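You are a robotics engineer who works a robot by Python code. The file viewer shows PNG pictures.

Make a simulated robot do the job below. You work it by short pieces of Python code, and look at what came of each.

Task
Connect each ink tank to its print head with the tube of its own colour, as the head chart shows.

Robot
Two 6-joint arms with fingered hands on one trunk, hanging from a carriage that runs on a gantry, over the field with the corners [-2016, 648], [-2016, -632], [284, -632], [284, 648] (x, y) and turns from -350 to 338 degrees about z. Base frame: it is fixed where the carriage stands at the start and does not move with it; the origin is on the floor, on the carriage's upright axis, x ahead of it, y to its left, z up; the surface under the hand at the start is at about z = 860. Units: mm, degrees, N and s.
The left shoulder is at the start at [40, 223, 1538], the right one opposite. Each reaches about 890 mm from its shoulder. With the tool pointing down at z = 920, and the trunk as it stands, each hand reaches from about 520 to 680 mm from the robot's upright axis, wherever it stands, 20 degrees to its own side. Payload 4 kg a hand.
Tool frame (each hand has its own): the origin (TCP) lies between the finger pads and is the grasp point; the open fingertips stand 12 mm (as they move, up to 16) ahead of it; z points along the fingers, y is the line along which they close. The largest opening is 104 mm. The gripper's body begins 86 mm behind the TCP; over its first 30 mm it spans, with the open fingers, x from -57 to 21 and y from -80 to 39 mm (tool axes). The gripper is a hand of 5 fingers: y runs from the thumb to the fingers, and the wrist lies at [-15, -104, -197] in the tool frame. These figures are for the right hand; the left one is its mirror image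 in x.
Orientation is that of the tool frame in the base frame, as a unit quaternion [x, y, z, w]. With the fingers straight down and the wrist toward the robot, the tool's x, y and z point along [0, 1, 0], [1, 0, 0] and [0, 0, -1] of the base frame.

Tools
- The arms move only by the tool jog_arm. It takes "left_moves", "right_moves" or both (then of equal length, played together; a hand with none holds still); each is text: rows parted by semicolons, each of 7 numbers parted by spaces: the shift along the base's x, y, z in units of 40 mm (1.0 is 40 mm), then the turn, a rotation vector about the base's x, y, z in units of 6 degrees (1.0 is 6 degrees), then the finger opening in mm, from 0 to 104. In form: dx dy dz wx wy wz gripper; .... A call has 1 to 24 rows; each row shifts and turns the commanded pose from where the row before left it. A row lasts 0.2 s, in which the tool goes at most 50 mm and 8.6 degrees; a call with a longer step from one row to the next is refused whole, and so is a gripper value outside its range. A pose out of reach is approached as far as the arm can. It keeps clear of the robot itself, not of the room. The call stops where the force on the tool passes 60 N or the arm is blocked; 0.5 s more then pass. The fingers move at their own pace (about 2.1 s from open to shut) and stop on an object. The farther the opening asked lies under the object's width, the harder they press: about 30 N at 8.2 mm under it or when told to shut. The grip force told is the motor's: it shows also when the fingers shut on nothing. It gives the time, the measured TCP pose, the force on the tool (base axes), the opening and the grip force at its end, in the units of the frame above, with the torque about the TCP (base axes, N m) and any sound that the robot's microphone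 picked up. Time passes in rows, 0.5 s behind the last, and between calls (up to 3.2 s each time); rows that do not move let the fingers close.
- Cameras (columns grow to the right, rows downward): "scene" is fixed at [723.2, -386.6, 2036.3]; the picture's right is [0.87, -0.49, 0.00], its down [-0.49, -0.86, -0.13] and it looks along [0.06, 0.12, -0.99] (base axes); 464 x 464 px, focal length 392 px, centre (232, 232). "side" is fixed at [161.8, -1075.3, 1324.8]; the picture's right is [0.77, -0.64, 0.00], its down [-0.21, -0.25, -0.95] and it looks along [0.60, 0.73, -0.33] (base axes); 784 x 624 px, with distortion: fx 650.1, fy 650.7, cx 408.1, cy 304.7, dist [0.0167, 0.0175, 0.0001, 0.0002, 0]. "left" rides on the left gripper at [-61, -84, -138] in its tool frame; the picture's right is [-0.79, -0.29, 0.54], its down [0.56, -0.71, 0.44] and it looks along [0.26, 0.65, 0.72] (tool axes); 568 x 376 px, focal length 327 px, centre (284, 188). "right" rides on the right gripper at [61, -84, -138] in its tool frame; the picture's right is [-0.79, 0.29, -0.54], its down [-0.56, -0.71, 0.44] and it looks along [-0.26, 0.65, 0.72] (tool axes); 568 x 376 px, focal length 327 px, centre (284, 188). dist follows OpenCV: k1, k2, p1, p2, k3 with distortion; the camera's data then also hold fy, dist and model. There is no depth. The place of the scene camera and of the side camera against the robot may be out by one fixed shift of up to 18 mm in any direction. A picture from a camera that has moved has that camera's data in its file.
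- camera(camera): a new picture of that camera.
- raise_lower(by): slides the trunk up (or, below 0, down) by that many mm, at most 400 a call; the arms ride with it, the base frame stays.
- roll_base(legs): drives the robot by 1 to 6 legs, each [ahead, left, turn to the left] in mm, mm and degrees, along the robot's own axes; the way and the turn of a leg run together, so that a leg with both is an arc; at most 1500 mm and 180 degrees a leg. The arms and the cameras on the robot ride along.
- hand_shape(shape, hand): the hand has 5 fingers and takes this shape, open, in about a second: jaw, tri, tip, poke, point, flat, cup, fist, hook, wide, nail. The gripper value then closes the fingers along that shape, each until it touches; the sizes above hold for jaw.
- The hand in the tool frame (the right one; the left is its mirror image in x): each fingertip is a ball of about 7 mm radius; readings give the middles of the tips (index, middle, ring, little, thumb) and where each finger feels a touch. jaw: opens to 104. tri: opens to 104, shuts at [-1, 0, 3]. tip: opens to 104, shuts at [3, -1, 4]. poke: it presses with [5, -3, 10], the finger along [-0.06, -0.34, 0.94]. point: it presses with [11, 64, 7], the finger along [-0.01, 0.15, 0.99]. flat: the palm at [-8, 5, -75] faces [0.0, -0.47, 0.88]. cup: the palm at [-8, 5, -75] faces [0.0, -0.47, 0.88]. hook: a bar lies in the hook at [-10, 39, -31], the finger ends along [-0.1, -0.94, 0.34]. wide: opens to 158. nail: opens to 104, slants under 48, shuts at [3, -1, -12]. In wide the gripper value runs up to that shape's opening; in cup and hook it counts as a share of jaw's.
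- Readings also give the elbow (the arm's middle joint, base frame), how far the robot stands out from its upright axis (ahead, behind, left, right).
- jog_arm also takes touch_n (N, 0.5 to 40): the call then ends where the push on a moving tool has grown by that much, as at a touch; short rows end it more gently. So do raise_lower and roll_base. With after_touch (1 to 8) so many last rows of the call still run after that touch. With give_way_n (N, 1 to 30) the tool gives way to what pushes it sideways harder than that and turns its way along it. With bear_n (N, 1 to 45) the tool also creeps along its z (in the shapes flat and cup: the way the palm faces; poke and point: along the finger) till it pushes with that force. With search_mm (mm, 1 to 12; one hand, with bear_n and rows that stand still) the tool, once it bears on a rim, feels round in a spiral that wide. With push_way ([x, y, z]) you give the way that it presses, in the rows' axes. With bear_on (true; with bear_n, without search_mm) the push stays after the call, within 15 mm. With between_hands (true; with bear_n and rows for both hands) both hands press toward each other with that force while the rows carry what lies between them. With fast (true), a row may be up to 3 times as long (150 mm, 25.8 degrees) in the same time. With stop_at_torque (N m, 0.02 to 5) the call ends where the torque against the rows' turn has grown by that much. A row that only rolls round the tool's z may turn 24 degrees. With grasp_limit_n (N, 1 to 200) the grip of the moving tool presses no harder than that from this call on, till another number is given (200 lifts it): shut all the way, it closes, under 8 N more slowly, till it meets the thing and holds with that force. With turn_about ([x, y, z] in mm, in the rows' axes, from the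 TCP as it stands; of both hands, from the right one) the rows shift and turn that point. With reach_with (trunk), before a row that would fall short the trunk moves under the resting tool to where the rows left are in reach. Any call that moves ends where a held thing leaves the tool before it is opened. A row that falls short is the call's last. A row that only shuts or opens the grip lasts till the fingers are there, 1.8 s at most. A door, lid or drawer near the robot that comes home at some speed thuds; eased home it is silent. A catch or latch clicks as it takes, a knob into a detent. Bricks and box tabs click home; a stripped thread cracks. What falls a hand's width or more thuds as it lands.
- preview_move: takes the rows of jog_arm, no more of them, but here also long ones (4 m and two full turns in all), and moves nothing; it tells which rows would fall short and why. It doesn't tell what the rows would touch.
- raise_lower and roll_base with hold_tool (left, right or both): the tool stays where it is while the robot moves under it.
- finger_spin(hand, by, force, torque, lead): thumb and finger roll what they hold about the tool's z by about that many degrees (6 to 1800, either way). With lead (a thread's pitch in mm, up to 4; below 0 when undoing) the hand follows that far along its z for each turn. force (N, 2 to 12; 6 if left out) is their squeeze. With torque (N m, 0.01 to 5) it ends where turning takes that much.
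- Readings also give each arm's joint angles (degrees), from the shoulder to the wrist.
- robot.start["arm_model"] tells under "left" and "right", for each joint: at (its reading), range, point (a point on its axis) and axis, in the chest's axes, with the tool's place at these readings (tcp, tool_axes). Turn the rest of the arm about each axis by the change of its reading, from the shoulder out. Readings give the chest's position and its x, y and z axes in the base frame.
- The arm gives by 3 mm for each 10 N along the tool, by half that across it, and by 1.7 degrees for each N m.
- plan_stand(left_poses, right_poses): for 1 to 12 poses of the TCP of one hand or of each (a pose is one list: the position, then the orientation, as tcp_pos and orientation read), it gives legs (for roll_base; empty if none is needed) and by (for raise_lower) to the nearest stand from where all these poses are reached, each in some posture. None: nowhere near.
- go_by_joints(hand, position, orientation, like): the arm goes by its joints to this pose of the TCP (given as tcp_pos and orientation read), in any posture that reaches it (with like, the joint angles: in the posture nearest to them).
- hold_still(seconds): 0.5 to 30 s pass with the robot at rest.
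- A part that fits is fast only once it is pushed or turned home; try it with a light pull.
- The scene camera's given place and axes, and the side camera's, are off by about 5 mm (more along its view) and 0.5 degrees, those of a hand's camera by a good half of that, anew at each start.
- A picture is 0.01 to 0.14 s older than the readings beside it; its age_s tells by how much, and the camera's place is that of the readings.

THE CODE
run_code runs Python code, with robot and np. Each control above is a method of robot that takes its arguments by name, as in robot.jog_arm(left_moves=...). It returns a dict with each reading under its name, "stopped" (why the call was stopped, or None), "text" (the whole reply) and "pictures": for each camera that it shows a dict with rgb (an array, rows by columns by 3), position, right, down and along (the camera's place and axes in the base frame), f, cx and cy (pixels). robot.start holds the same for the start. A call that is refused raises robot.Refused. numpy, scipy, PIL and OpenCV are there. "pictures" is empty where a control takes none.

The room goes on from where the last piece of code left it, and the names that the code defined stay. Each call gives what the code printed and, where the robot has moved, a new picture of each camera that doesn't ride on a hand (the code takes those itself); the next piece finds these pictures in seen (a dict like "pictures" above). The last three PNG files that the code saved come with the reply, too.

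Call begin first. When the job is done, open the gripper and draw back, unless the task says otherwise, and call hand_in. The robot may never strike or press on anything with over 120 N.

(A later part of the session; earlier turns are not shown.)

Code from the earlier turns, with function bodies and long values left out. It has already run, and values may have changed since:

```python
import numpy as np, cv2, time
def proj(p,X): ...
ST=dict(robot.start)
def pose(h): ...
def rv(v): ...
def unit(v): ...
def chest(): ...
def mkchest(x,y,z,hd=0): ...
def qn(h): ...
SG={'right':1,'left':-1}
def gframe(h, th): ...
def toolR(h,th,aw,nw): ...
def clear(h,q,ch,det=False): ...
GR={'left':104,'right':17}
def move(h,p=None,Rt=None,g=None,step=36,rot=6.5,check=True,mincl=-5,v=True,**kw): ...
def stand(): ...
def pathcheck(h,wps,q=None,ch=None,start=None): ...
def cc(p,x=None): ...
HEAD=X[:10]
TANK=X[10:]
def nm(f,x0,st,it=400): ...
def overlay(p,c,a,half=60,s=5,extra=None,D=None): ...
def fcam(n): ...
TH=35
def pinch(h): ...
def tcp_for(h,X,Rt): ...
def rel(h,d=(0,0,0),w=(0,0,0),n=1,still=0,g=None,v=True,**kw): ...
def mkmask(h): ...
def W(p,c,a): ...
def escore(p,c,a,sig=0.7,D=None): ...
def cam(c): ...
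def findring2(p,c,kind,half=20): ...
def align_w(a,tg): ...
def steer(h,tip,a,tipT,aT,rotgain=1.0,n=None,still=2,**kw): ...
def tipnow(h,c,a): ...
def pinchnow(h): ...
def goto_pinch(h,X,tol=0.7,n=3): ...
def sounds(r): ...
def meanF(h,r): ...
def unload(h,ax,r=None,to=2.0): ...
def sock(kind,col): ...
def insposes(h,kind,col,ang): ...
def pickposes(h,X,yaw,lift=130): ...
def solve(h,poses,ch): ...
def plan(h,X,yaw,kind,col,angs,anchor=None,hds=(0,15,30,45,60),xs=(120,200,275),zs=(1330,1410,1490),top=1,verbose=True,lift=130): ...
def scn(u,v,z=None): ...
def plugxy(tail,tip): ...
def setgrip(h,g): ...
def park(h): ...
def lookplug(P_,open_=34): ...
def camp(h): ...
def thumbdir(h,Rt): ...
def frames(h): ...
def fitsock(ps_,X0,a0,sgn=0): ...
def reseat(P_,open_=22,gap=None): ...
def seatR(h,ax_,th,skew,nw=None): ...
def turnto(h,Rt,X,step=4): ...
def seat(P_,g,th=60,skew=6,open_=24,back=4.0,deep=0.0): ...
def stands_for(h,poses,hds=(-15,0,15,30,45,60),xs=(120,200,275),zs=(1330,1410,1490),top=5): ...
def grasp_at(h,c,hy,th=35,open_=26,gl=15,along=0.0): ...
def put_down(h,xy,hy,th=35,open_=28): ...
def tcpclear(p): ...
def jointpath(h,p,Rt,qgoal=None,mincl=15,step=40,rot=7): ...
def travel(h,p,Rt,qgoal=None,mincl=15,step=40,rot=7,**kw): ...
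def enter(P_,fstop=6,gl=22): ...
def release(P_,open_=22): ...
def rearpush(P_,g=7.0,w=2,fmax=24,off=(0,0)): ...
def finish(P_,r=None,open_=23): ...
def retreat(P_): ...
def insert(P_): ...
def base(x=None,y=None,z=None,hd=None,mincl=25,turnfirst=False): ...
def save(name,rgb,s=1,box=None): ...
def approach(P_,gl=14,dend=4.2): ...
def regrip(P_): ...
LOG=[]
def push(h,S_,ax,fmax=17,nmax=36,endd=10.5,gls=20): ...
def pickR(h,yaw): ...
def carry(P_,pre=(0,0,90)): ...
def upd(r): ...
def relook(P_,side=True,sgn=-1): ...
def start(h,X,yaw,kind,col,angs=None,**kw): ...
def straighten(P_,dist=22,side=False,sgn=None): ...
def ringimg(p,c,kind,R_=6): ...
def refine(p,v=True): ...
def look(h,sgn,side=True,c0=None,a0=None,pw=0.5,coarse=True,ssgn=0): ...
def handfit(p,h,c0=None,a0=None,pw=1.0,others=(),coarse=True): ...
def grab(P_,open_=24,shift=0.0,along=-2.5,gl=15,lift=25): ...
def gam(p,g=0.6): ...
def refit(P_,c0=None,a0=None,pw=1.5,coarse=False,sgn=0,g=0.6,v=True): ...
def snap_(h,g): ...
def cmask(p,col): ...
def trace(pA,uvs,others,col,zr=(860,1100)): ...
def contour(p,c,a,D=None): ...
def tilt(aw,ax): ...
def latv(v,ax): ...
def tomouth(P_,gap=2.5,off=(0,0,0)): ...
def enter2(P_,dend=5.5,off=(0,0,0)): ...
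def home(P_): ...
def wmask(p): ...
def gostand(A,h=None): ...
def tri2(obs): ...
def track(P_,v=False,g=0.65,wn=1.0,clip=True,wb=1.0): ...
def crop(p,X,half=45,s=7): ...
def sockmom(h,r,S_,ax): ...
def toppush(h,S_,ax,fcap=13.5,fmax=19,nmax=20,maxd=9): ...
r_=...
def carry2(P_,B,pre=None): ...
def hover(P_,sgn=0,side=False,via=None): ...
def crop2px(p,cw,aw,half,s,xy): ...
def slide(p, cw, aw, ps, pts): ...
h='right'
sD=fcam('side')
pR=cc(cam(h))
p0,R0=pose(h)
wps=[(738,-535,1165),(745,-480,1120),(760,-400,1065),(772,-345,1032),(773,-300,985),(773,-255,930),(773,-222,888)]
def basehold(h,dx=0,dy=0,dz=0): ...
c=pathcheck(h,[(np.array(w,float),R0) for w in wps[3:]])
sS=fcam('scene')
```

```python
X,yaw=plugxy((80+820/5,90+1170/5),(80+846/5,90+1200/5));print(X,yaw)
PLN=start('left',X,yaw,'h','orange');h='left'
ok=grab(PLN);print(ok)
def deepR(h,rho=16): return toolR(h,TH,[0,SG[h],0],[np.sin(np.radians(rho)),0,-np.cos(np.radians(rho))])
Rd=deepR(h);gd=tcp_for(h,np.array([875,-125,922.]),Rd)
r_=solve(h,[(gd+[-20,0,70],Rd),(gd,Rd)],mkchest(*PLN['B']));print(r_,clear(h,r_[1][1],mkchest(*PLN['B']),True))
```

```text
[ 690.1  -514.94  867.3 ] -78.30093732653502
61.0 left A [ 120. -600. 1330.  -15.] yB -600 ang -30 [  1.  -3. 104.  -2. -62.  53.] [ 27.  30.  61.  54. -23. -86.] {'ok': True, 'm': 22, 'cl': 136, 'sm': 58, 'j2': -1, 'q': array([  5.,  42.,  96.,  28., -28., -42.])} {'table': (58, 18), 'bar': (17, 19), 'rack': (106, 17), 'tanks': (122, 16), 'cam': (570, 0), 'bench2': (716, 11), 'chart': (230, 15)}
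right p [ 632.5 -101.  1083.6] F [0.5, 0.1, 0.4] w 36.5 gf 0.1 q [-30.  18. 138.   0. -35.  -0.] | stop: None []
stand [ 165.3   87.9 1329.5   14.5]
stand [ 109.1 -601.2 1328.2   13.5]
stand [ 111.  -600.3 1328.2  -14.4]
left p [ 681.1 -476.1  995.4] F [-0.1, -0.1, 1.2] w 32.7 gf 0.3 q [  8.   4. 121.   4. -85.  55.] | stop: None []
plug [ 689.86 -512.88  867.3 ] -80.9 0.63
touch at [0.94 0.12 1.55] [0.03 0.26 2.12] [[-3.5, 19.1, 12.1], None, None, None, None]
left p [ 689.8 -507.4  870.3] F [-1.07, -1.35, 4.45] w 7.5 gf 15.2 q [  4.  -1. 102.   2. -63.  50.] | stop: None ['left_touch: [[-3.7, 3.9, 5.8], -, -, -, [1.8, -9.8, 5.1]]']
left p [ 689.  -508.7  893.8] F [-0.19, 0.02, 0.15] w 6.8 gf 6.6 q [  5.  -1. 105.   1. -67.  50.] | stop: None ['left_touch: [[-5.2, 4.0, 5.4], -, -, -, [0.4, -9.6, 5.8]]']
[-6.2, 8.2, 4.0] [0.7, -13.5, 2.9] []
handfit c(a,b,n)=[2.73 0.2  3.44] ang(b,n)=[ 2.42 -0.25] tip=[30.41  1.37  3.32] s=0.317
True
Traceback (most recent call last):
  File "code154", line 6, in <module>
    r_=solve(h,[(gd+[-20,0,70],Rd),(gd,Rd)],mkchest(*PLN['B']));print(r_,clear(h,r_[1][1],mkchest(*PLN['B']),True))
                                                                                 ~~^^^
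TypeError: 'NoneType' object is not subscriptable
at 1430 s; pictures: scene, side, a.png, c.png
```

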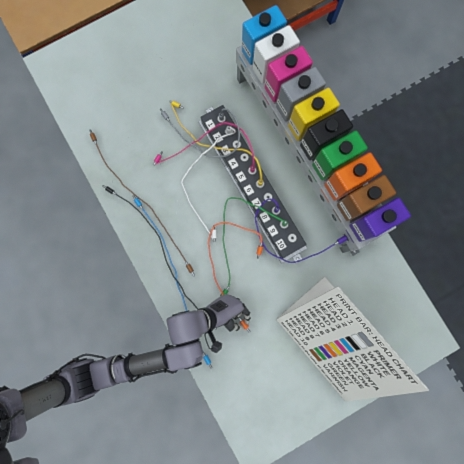

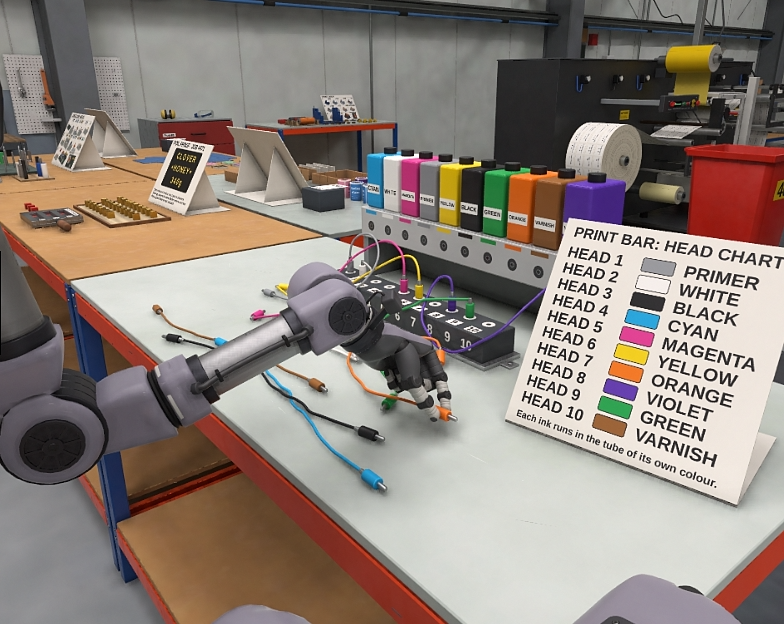

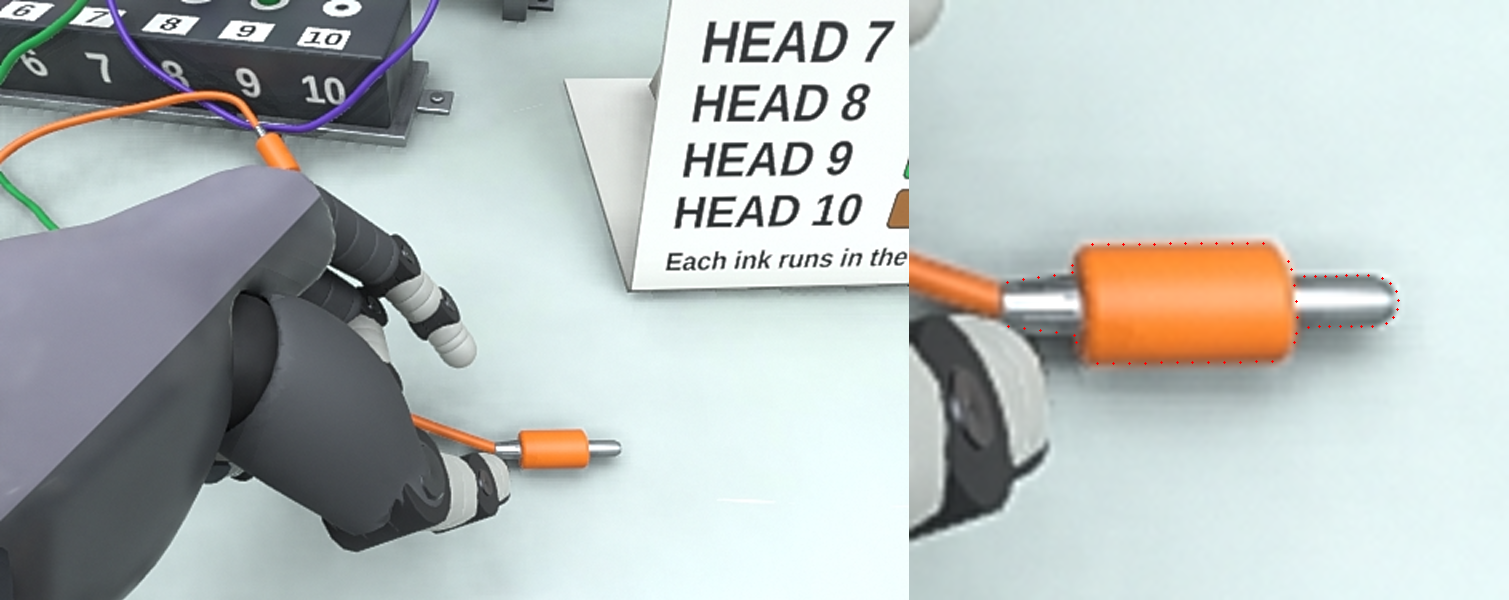

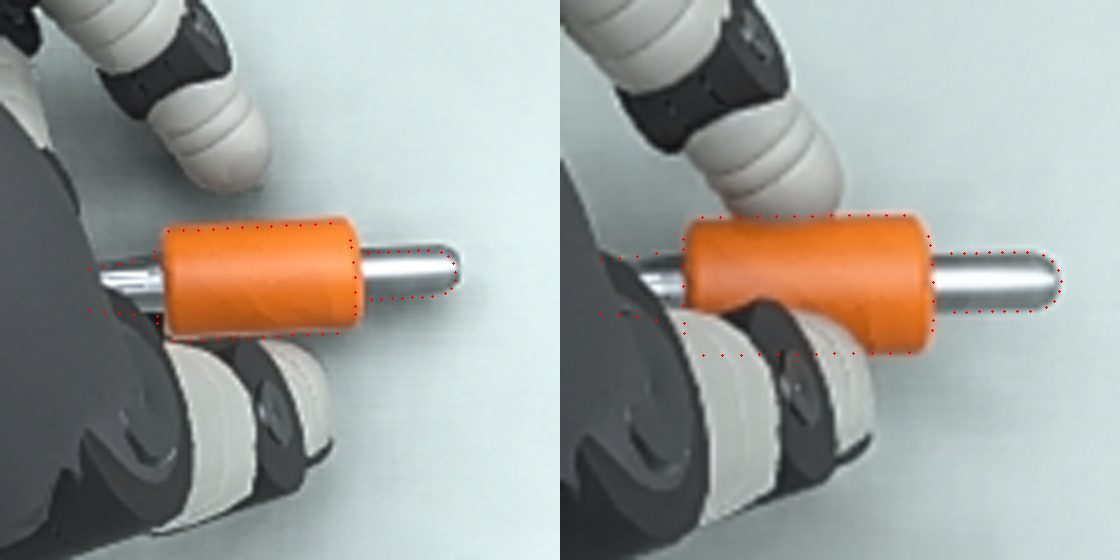

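```python
IP=insposes(h,'h','orange',-30);best=[]
for cx in (120,160,200,240):
    for y in (-525,-450,-375,-300):
        ch=mkchest(cx,y,1330,-15);r_=solve(h,[(gd+[-20,0,70],Rd),(gd,Rd)],ch);r2=solve(h,IP,ch)
        if r_ and r2: best.append((min(r_[0],r2[0])+0.1*(r_[0]+r2[0]),cx,y,r_[1][1].round(),clear(h,r_[1][1],ch,True)))
best.sort(key=lambda t:-t[0]);print(best[:2])
B=np.array([best[0][1],best[0][2],1330,-15.])
rel(h,(0,20,110),n=6,v=False)
base(x=B[0],y=B[1])
travel(h,gd+[-40,0,60],Rd,step=20,rot=4);move(h,gd+[-3,0,18],Rd,step=10,v=False);rel(h,still=2)
p=gam(refine(cc(cam(h))),.7);p['sgn']=0;c,a=handfit(p,h,c0=PLN['c'],a0=PLN['a'],pw=3,coarse=False);cw,aw=W(p,c,a);print(cw,aw)
im=cv2.resize(p['rgb'],None,fx=3,fy=3,interpolation=cv2.INTER_CUBIC)
for x,col in((870,(255,0,0)),(874,(0,255,0)),(878,(0,0,255))):
    for y in range(-260,-60,10): q=proj(p,np.array([x,y,915.4]))*3;cv2.circle(im,(int(q[0]),int(q[1])),1,col,-1)
save('a.png',im[300:1128,500:1704])
```

```text
[(np.float64(71.59972858784886), 160, -450, array([ 13.,  39.,  78.,  58., -36.,  20.]), {'table': (65, 16), 'bar': (9, 16), 'rack': (138, 17), 'tanks': (157, 15), 'cam': (721, 0), 'bench2': (529, 11), 'chart': (411, 18)}), (np.float64(70.67084657062179), 200, -450, array([  3.,  43.,  87.,  55., -32.,  29.]), {'table': (65, 16), 'bar': (9, 16), 'rack': (138, 17), 'tanks': (157, 15), 'cam': (724, 0), 'bench2': (529, 11), 'chart': (411, 18)})]
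stand [ 155.7 -454.5 1329.1  -14.5]
left p [ 834.1 -120.7  983.4] F [-0.8, -0.1, -0.6] w 7.5 gf 6.8 q [  3.  48.  95.  52. -36.  39.] | stop: None ['left_touch: [[-3.7, 5.6, 5.4], -, -, -, [-1.3, -9.0, 4.3]]']
left p [ 872.6 -120.2  941.7] F [0.08, 0.31, -0.2] w 7.5 gf 7.2 q [ 14.  39.  80.  56. -38.  23.] | stop: None ['left_touch: [[-4.3, 3.8, 5.5], -, -, -, [-1.6, -9.5, 5.0]]']
rings ['h7', 't2', 't3', 't4', 't5', 't6', 't7', 't8'] corr [-0.68  0.7  -0.88 -0.04  0.03 -0.01] res 0.18000000000000002
handfit c(a,b,n)=[ 2.81 -0.5   3.65] ang(b,n)=[ 3.24 -0.43] tip=[30.46  1.06  3.44] s=0.271
[ 873.36 -126.95  938.03] [-0.05 -1.   -0.01]
at 1439 s; pictures: scene, side, a.png
```

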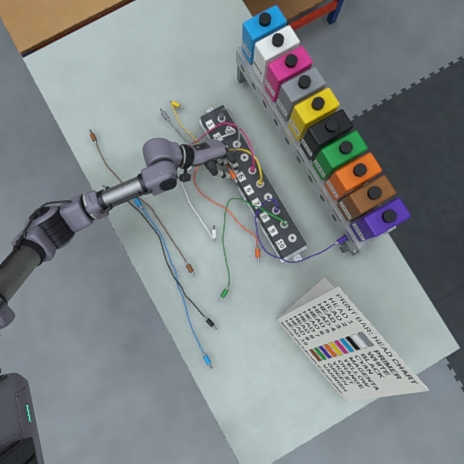

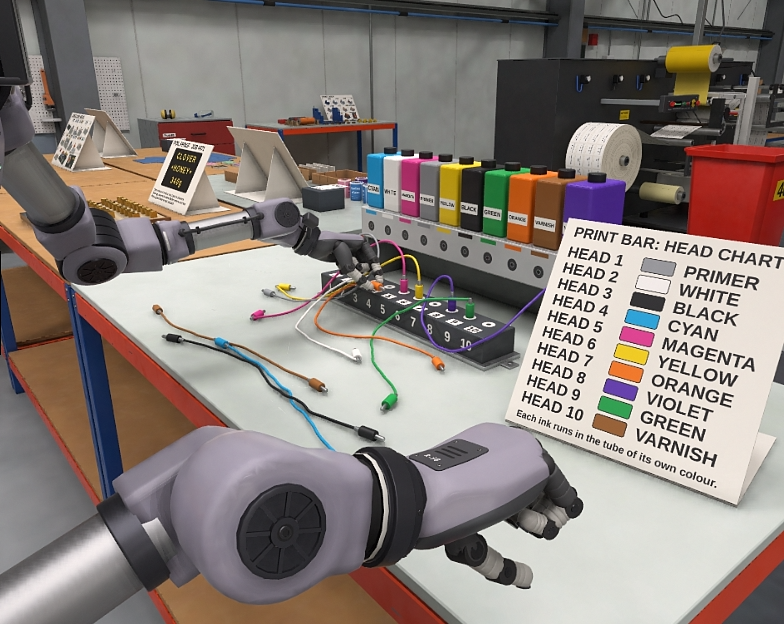

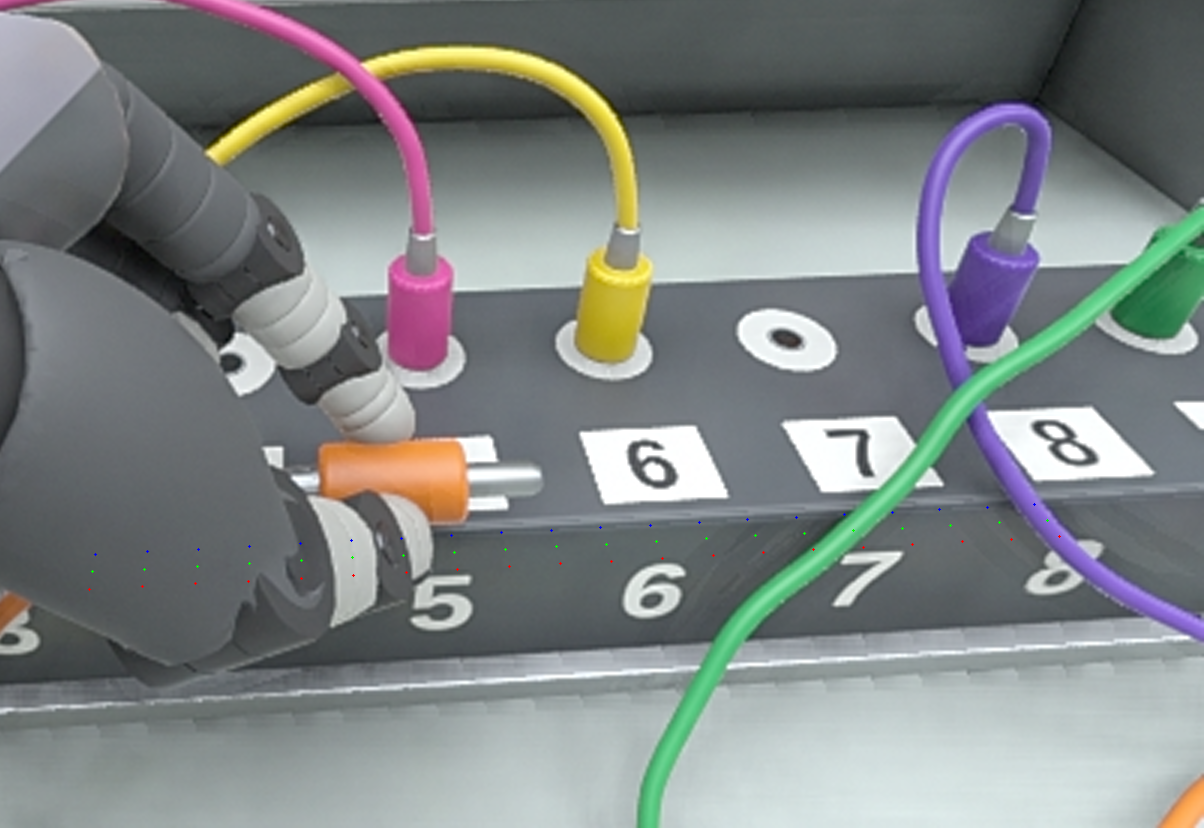

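```python
EDGE=880.0
def inhand(h,p,c,a):
    A_,N_=gframe(h,TH);B=np.c_[A_,np.cross(N_,A_),N_];return B.T@(c-pinch(h)),np.degrees(B.T@a)[1:]
def tn(h,r):
    N_=gframe(h,TH)[1];tc=r.get(h+'_touch') or [None]*5
    return [round(float((np.array(t)-pinch(h))@N_),1) if t else None for t in (tc[0],tc[4])]
y0=-127.
steer(h,cw,aw,np.array([EDGE+2.5,y0,922.65+6]),np.array([0,-1.,0]),still=3,v=False)
p=gam(refine(cc(cam(h)),False),.7);p['sgn']=0;c,a=handfit(p,h,c0=c,a0=a,pw=3,coarse=False);cw,aw=W(p,c,a);print(cw,aw)
rel(h,[EDGE+2.5-cw[0],0,922.65+2.5-cw[2]],still=2,v=False)
for i in range(10):
    r=rel(h,(0,0,-0.8),still=3,v=False)
    if meanF(h,r)[2]>1.5: break
P0,p=pinchnow(h);nw=p['tR']@gframe(h,TH)[1];print('contact',i,meanF(h,r),P0,tn(h,r),r[h+'_grip_width'])
ims=[crop(gam(p,.7),P0,45,5)]
r=rel(h,still=3,grasp_limit_n=3,v=False);print('eased',r[h+'_grip_force'],meanF(h,r))
for i in range(7):
    r=rel(h,nw*1.0,still=3,v=False);P1,p=pinchnow(h);F=meanF(h,r);print(i,round(float((P1-P0)@nw),1),F,tn(h,r),r[h+'_grip_width'],r[h+'_grip_force'],r['stopped'])
    if np.linalg.norm(F)>9 or (P1-P0)@nw>4.3 or r['stopped']: break
ims.append(crop(gam(p,.7),P1,45,5));ims.append(crop(fcam('side'),P1,22.5 and 25,9))
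save('a.png',np.hstack(ims))
```

```text
handfit c(a,b,n)=[ 2.37 -0.08  3.76] ang(b,n)=[5.   0.15] tip=[29.96  2.33  3.83] s=0.283
[ 882.14 -127.01  928.24] [-0.03 -1.   -0.02]
contact 3 [0.11 0.29 2.2 ] [ 881.5  -124.73  926.77] [1.6, 1.8] 6.2
eased 2.8 [ 0.19 -0.06  2.77]
0 0.4 [-1.08 -0.47  4.54] [1.5, 2.8] 7.4 2.6 None
1 0.9 [-1.6  -0.45  6.44] [2.1, 2.7] 7.4 3.0 None
2 1.5 [-0.95  0.07  7.08] [1.9, 1.7] 7.4 2.9 None
3 1.9 [-0.98  0.37  7.65] [0.9, 2.1] 7.4 3.5 None
4 2.6 [-0.3   0.04  8.32] [1.1, 1.7] 7.4 2.8 None
5 5.2 [0.1  0.09 6.23] [1.7, 0.8] 7.3 3.2 None
at 1452 s; pictures: scene, side, a.png
```

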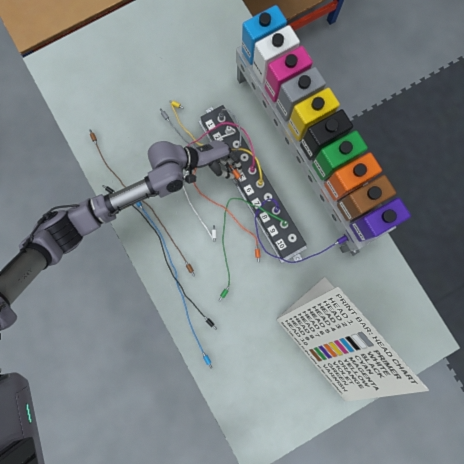

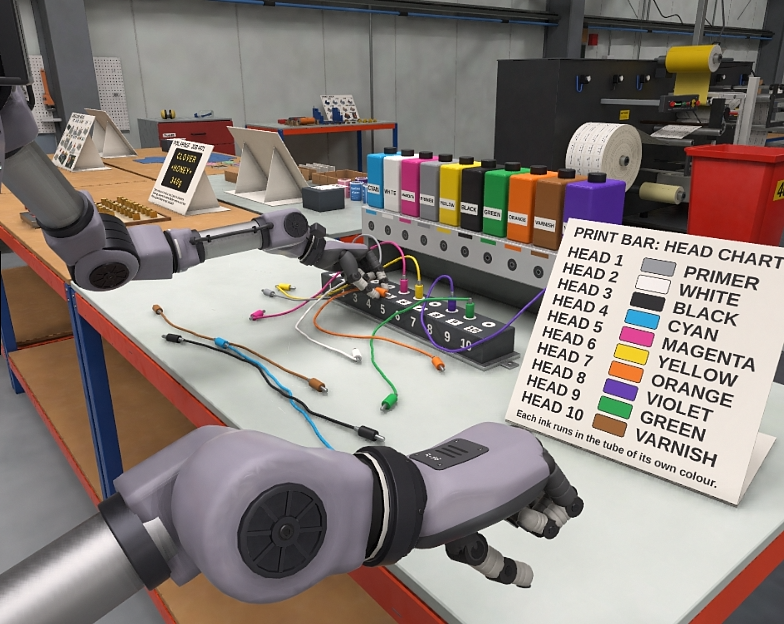

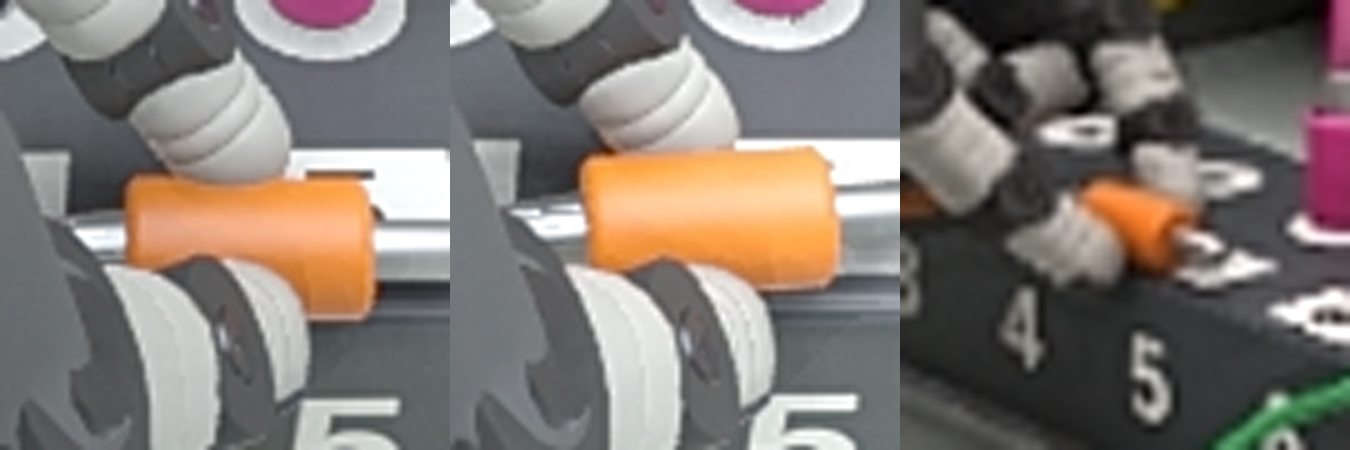

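```python
r=rel(h,still=3,grasp_limit_n=14,v=False);r=rel(h,still=2)
r=rel(h,(-3,0,22),n=4,still=3)
def multifit(P_,side=False,n0=0.0,g=0.7,pw=0.6,c0=None):
    h=P_['h'];p=gam(refine(cc(cam(h)),False),g);p['sgn']=0;p['k']=35;p['mask']=mkmask(h);A_,N_=gframe(h,TH);b_=np.cross(N_,A_);B=np.c_[A_,b_,N_];oth=[]
    if side: ps=fcam('side');ps.update(sgn=0,k=30,wt=0.6);oth=[ps]
    c0=pinch(h)+N_*n0+A_*2
    def pos(x): return c0+B@x[:3],unit(A_+np.radians(x[3])*b_+np.radians(x[4])*N_)
    def f(x,sig=0.7,oo=True):
        c,a=pos(x);cw,aw=W(p,c,a)
        return -escore(p,cw,aw,sig)-(sum(escore(o,cw,aw,sig) for o in oth) if oo else 0)+pw*0.004*((x[2]/2)**2+(x[4]/10)**2+(x[1]/4)**2)
    C=[np.array([i,j,0,k,0.]) for i in np.arange(-6,6.1,1.5) for j in np.arange(-4,4.1,0.8) for k in np.arange(-15,15.1,3)]
    s=[f(x,1.2,False) for x in C];rs=[nm(lambda x:f(x,.7,False),C[i],[.7,.7,1,2,3],400) for i in np.argsort(s)[:3]];x0=min(rs,key=lambda r:r.fun).x
    c,a=pos(x0);o=p['tR'].T@(p['position']-p['tp']);tl,tp_=c-a*13,c+a*25;cands=[]
    for d1 in np.arange(-6,6.1,1.5):
        for d2 in np.arange(-12,12.1,1.5):
            A=tl+unit(tl-o)*d1;T=tp_+unit(tp_-o)*d2;an=unit(T-A);cn=(A+an*13+T-an*25)/2;v=an/(an@A_)-A_
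            x=np.r_[B.T@(cn-c0),np.degrees(v@b_),np.degrees(v@N_)];cands.append((f(x),x))
    cands.sort(key=lambda t:t[0]);st=[];
    for _,x in cands:
        if all(abs(x[4]-y[4])>4 for y in st): st.append(x)
        if len(st)>=5: break
    rs=sorted([nm(f,x,[.3,.3,.6,1,2],500) for x in st],key=lambda r:r.fun)
    print('alts(n,tilt,s)',[(round(r.x[2]+n0,1),round(r.x[4],1),round(-r.fun,3)) for r in rs[:4]])
    c,a=pos(rs[0].x);cw,aw=W(p,c,a);P_['c'],P_['a']=c,a;P_['ref']=(c,a);print('inhand',*inhand(h,p,c,a))
    L_=P_['L']=dict(c=c,a=a,cw=cw,aw=aw,tip=cw+aw*27.7,ball=cw+aw*24.6,p=p,ps=oth[0] if side else None);return L_
def show(L_,name='a.png',full=True):
    p=L_['p'];ps=L_.get('ps') or fcam('side');ims=[overlay(p,L_['cw'],L_['aw'],50,5,extra=np.r_[HEAD,TANK]),overlay(gam(ps,.8),L_['cw'],L_['aw'],25,10,extra=np.r_[HEAD,TANK])]
    if full: ims=[cv2.resize(p['rgb'],None,fx=1.33,fy=1.33,interpolation=cv2.INTER_CUBIC)[:500]]+ims
    save(name,np.hstack(ims))
L=multifit(PLN,side=True);show(L);print(tn(h,r))
```

```text
left p [ 884.3 -119.2  923.8] F [0.47, -0.87, 5.6] w 7.2 gf 14.3 q [ 16.  36.  75.  54. -36.  22.] | stop: None ['left_touch: [[-5.2, 5.1, 4.0], -, -, -, [-1.4, -8.3, 3.2]]']
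left p [ 880.4 -121.5  940.4] F [0.02, -0.49, 0.07] w 6.9 gf 6.3 q [ 15.  38.  79.  52. -38.  27.] | stop: None ['left_touch: [[-4.6, 4.6, 3.9], -, -, -, [-0.4, -8.2, 3.1]]']
alts(n,tilt,s) [(np.float64(1.0), np.float64(1.2), np.float64(0.593)), (np.float64(1.1), np.float64(1.1), np.float64(0.593)), (np.float64(1.6), np.float64(0.6), np.float64(0.592)), (np.float64(0.5), np.float64(1.2), np.float64(0.591))]
inhand [2.19 0.61 1.02] [3.42 1.21]
[0.5, 1.2]
at 1455 s; pictures: scene, side, a.png
```

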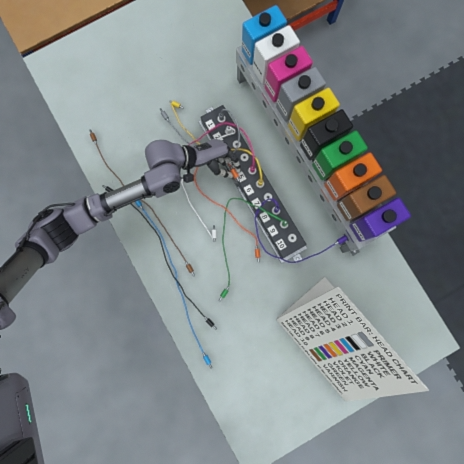

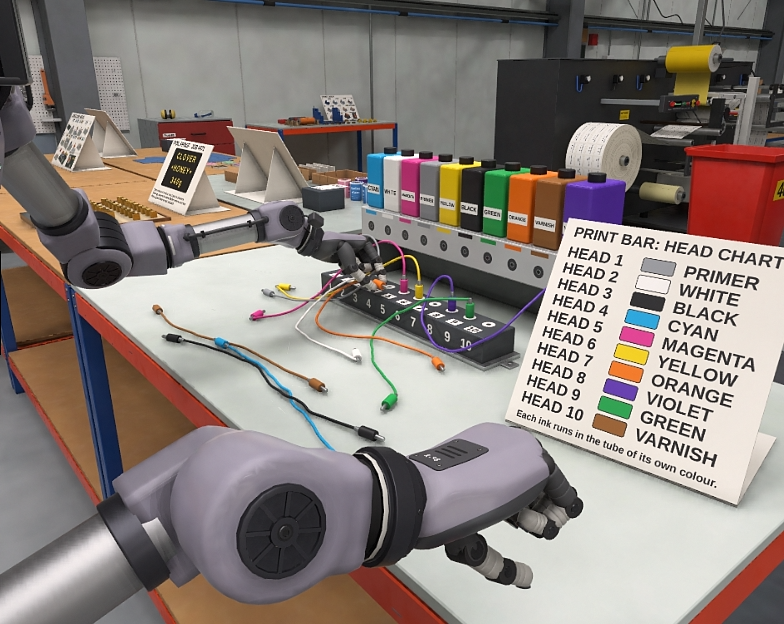

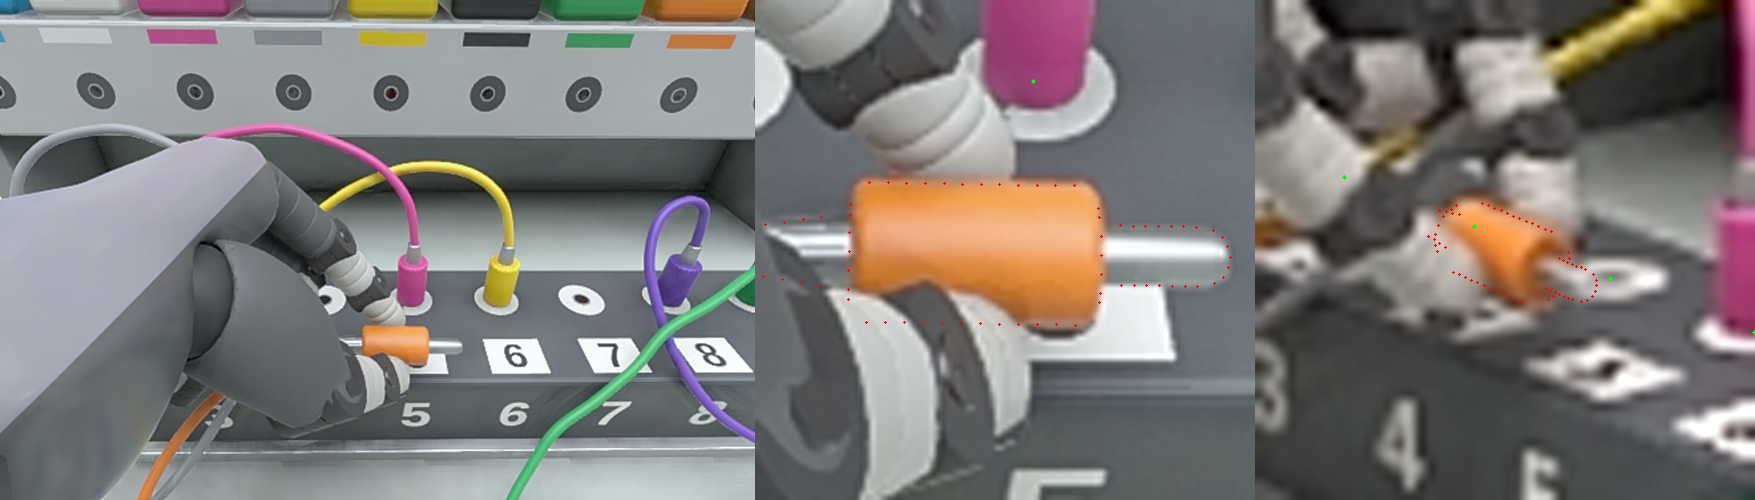

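```python
r=rel(h,still=3,grasp_limit_n=13);r=rel(h,(-25,0,45),n=4,still=2)
IP=insposes(h,'h','orange',-30);qb=solve(h,IP,chest())[1]
travel(h,IP[0][0]+[-20,30,10],IP[0][1],qb[0],step=18,rot=4)
move(h,IP[1][0]+[-25,8,25],IP[1][1],step=10,mincl=-10,v=False);r=rel(h,still=3)
L=multifit(PLN,side=True);show(L);print(tn(h,r),L['tip']-sock('h','orange')[0],L['aw'])
```

```text
left p [ 880.4 -121.6  940.2] F [0.24, -0.08, -0.15] w 7.0 gf 5.5 q [ 15.  38.  79.  52. -38.  27.] | stop: None ['left_touch: [[-4.1, 4.1, 4.4], -, -, -, [1.1, -9.0, 3.2]]']
left p [ 854.2 -120.5  987.3] F [-0.14, -0.35, -0.2] w 6.2 gf 6.1 q [  8.  44.  91.  49. -39.  40.] | stop: None ['left_touch: [[-3.8, 5.1, 4.3], -, -, -, [0.6, -9.1, 2.9]]']
left p [ 822.6 -200.6 1031.6] F [-0.2, -0.5, -0.3] w 6.1 gf 6.0 q [  4.  22. 113.   9. -44. -42.] | stop: None ['left_touch: [[-4.5, 5.0, 4.0], -, -, -, [1.9, -9.6, 2.3]]']
left p [ 905.6 -224.3 1002.6] F [-0.06, 0.13, -0.21] w 6.1 gf 6.3 q [ 18.  15.  92.  11. -37. -53.] | stop: None ['left_touch: [[-2.9, 4.7, 4.2], -, -, -, [1.2, -9.3, 2.9]]']
alts(n,tilt,s) [(np.float64(1.9), np.float64(2.7), np.float64(0.616)), (np.float64(1.9), np.float64(2.7), np.float64(0.616)), (np.float64(1.5), np.float64(4.8), np.float64(0.615)), (np.float64(1.6), np.float64(4.6), np.float64(0.614))]
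inhand [ 2.41 -0.02  1.87] [6.65 2.72]
[1.7, 1.8] [-23.93  13.25  53.56] [-0.01  0.13 -0.99]
at 1466 s; pictures: scene, side, a.png
```

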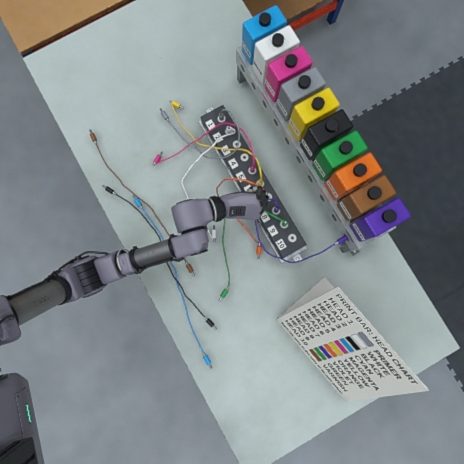

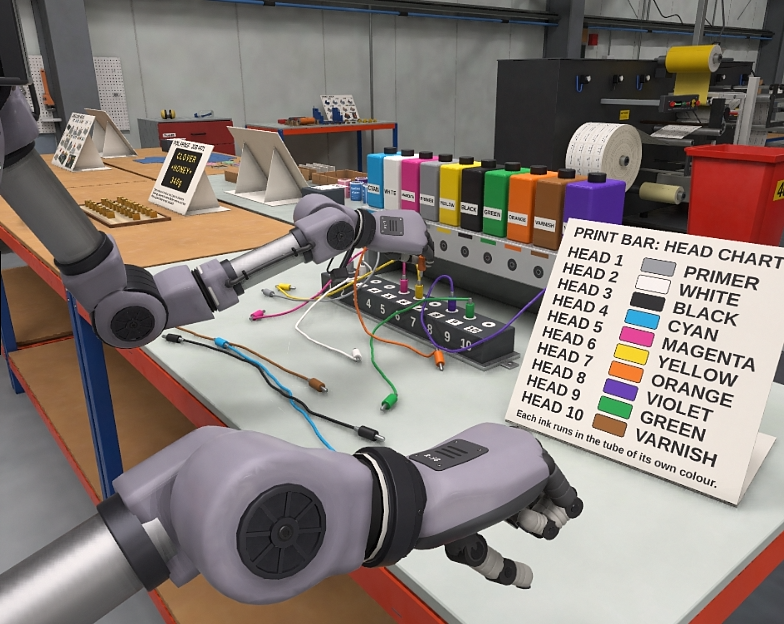

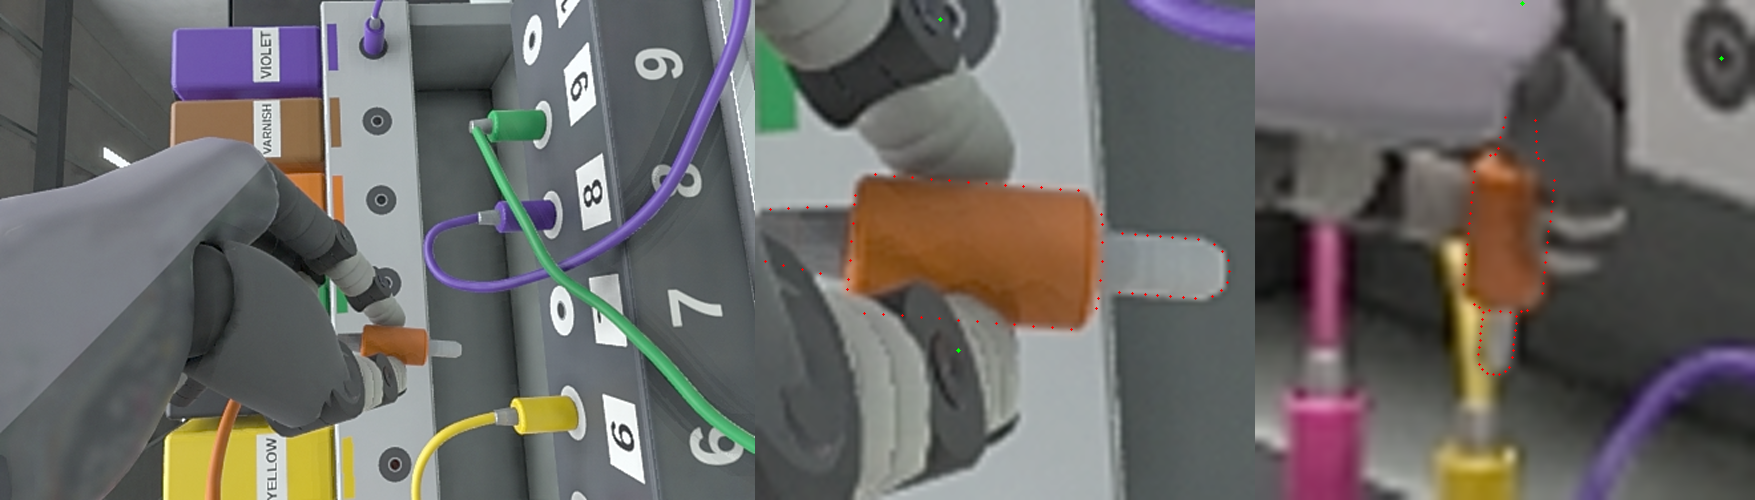

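```python
S_,ax_=sock('h','orange')
steer(h,L['tip'],L['aw'],S_-ax_*30+[-2,8,0],ax_,rotgain=0.6,v=False)
L=tomouth(PLN);print(tn(h,ST),ST[h+'_grip_width'],inhand(h,L['p'],L['c'],L['a']));show(L)
```

```text
track dx [ 0.09  0.19  0.07 -0.11 -0.27] s 0.35 tip-S [ 1.38  0.94 10.95] [-0.  0. -1.]
mouth: ball off [-0.21  0.41  0.  ] gap 2.2 axis [ 0.    0.01 -1.  ] tilt 0.6 s 0.26
[0.6, 2.1] 6.1 (array([ 2.32, -0.07,  2.05]), array([7.48, 2.78]))
at 1472 s; pictures: scene, side, a.png
```

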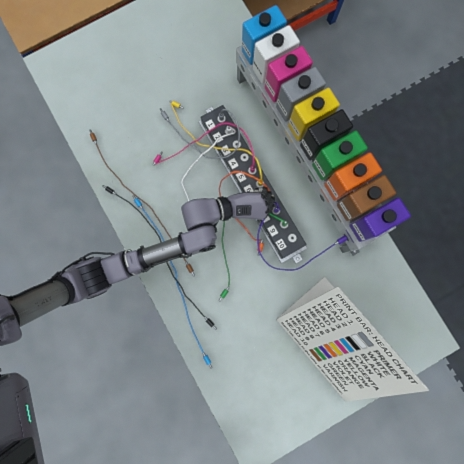

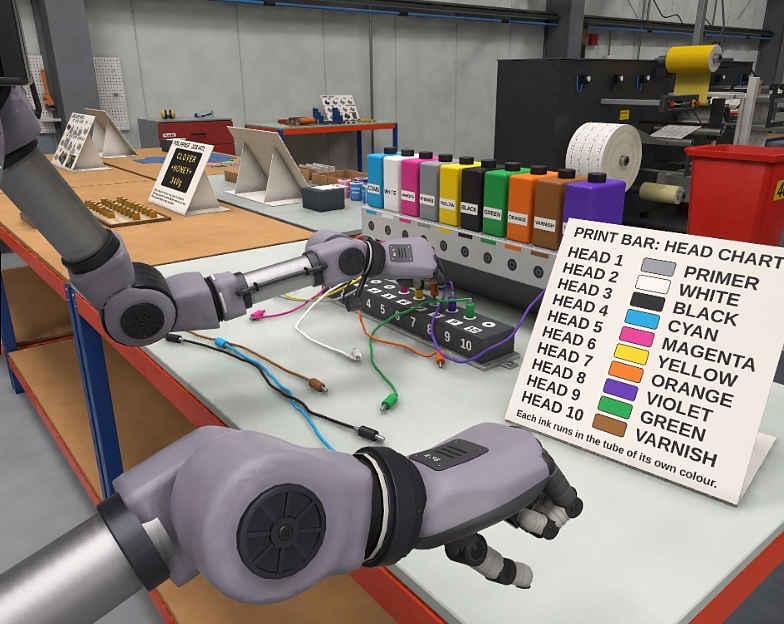

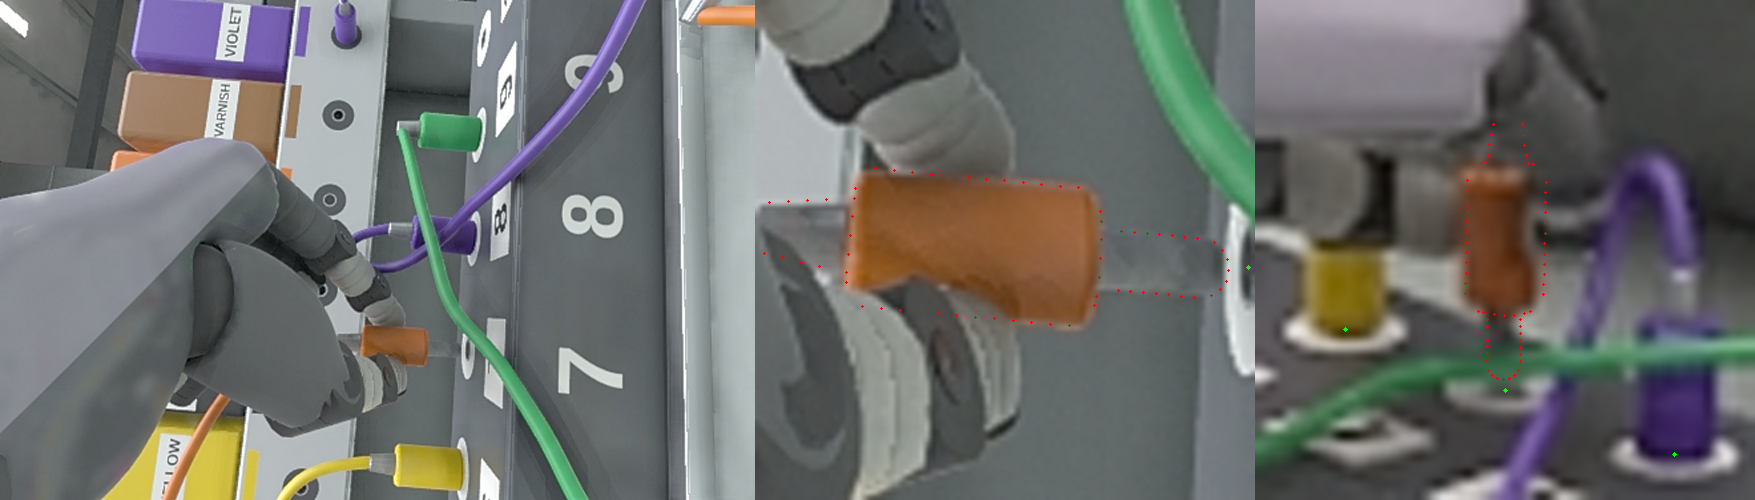

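```python
rel(h,(1.2,-0.3,0),still=2,v=False);L=track(PLN)
ok=enter2(PLN,off=(1.0,0,0))
if ok: home(PLN)
```

```text
[-1.5 0.3 l[-0.3  0.1] t1] [0.0 0.0 l[-0.4 -0.2] t0] [2.5 -0.0 l[-0.4 -0.4] t1] [3.1 0.4 l[-0.2 -0.6] t1] [3.4 1.1 l[-0.2 -0.7] t1] [4.5 2.2 l[ 0.3 -1.1] t1] [4.6 2.2 l[ 0.7 -1.2] t1] [5.4 4.0 l[ 0.6 -1.7] t0] [5.3 3.8 l[ 1. -2.] t1] [5.7 3.3 l[ 0.9 -2.2] t1] entered ball [ 0.37 -1.12 -2.56] axis [ 0.01 -0.02 -1.  ] [ 0.86 -2.15  3.31]
19 steps [11.8 11.1N e(7.1,-2.7) F(-7.7,-2.6) u(0.11,0.01) w0.0 g25 s7.8] [11.5 9.6N e(8.4,-2.9) F(-9.0,-2.2) u(0.01,0.01) w0.0 g27 s7.1] [11.0 11.3N e(8.6,-2.3) F(-8.9,-2.4) u(0.06,-0.02) w0.0 g25 s6.7]
NO SNAP
at 1503 s; pictures: scene, side, b.png, c.png
```

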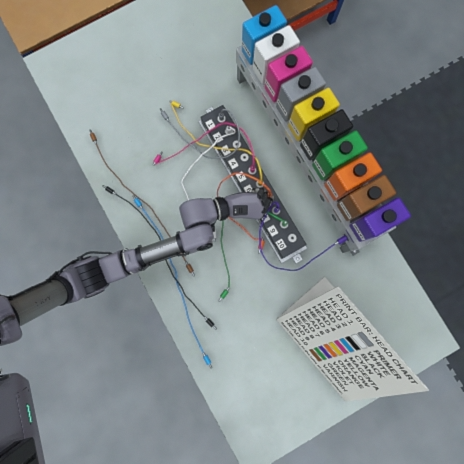

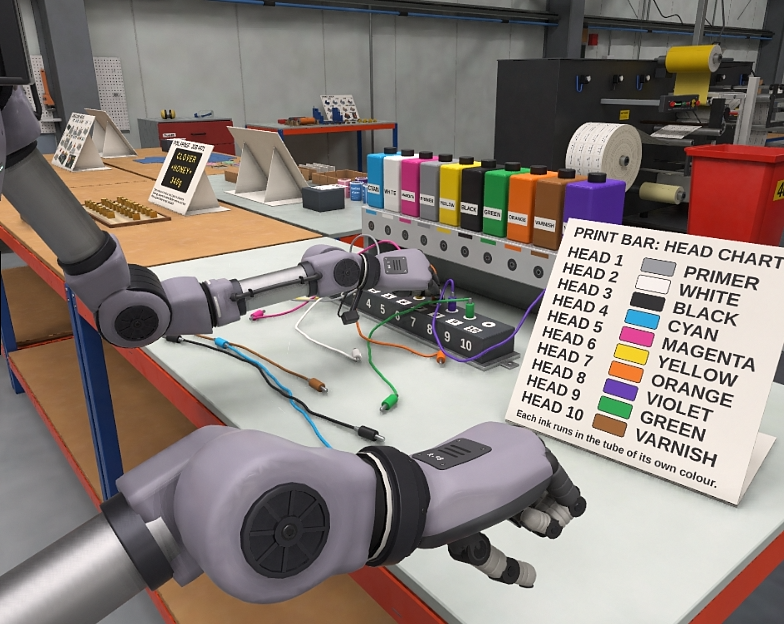

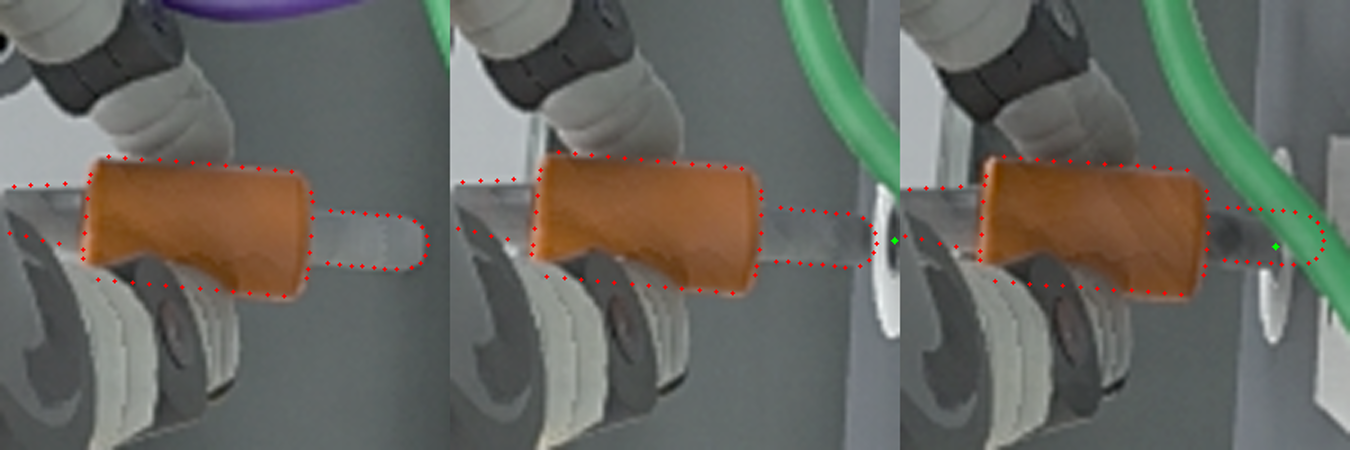

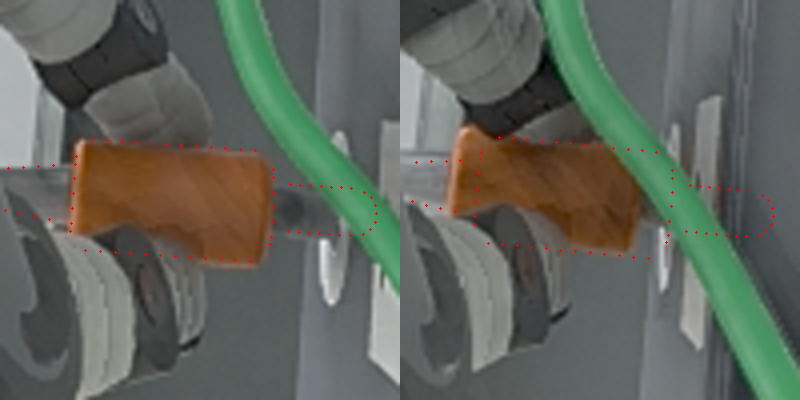

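```python
print('\n'.join(LOG[-1]))
r=rel(h,still=2,grasp_limit_n=12,v=False);r=rel(h,-ax_*2.0,still=2,v=False);print(meanF(h,r))
GR[h]=24;rel(h,still=1,v=False);rel(h,still=2)
nw,td=frames(h);P0,p=pinchnow(h);e=latv(S_-P0,ax_);rel(h,e-nw*3+[0,0,7],n=2,still=2,v=False)
p=gam(refine(cc(cam(h))));cw,aw,g=fitsock([p],S_,ax_);sD=fcam('side')
save('a.png',np.hstack([overlay(p,cw,aw,72,5,extra=HEAD),overlay(gam(sD),cw,aw,36,10,extra=HEAD)]))
```

```text
[20.3 3.3N e(0.4,-3.0) F(-2.4,-0.0) u(0.02,0.04) w3.3 g16 s2.1]
[19.9 5.2N e(-0.4,-1.1) F(-2.3,-0.3) u(0.02,-0.02) w3.3 g16 s2.1]
[19.4 5.7N e(-0.1,-1.5) F(-3.2,-0.7) u(0.02,0.03) w3.3 g18 s2.6]
[18.2 7.6N e(-0.1,-1.4) F(-3.3,-1.0) u(0.07,-0.03) w2.4 g19 s3.2]
[17.9 7.8N e(-0.2,-1.8) F(-4.0,-1.6) u(0.08,0.01) w0.8 g22 s3.3]
[17.5 7.9N e(0.6,-2.1) F(-4.8,-1.9) u(0.06,-0.00) w0.0 g22 s4.6]
[17.3 9.9N e(0.6,-2.0) F(-5.4,-2.4) u(0.07,-0.03) w0.0 g23 s2.7]
[17.0 9.3N e(1.5,-2.5) F(-5.4,-1.8) u(0.10,0.02) w0.0 g25 s2.8]
[16.6 9.1N e(2.3,-3.0) F(-7.5,-1.6) u(0.02,0.02) w0.0 g24 s3.8]
[16.2 10.4N e(2.1,-2.2) F(-7.8,-2.8) u(0.06,0.00) w0.0 g24 s3.8]
[16.0 9.5N e(2.7,-1.8) F(-6.7,-2.5) u(0.09,-0.00) w0.0 g26 s5.4]
[14.7 9.3N e(3.3,-1.9) F(-7.3,-3.1) u(0.08,0.00) w0.0 g25 s7.4]
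[14.4 8.9N e(6.0,-2.8) F(-7.1,-2.2) u(0.03,-0.06) w0.0 g24 s6.3]
[13.2 7.4N e(6.4,-3.2) F(-6.4,-0.5) u(0.07,-0.01) w0.0 g24 s7.2]
[12.3 8.9N e(6.6,-2.7) F(-6.2,-1.4) u(0.07,-0.03) w0.0 g22 s7.4]
[12.1 9.6N e(7.0,-3.0) F(-7.7,-1.1) u(0.05,0.05) w0.0 g23 s7.3]
[11.8 11.1N e(7.1,-2.7) F(-7.7,-2.6) u(0.11,0.01) w0.0 g25 s7.8]
[11.5 9.6N e(8.4,-2.9) F(-9.0,-2.2) u(0.01,0.01) w0.0 g27 s7.1]
[11.0 11.3N e(8.6,-2.3) F(-8.9,-2.4) u(0.06,-0.02) w0.0 g25 s6.7]
[  2.63 -11.14   9.79]
left p [ 925.8 -226.6  931.6] F [-0.06, 0.36, -0.45] w 24.5 gf 0.1 q [ 19.  14.  77.  20. -22. -57.] | stop: None []
rings ['h10', 't5', 't9'] corr [ 0.99  0.45 -0.33 -0.1   0.08 -0.06] res 0.24
gap,tilt,off [ 2.66 -3.59  0.91  0.18 -0.7 ] s 0.36
at 1510 s; pictures: scene, side, a.png
```

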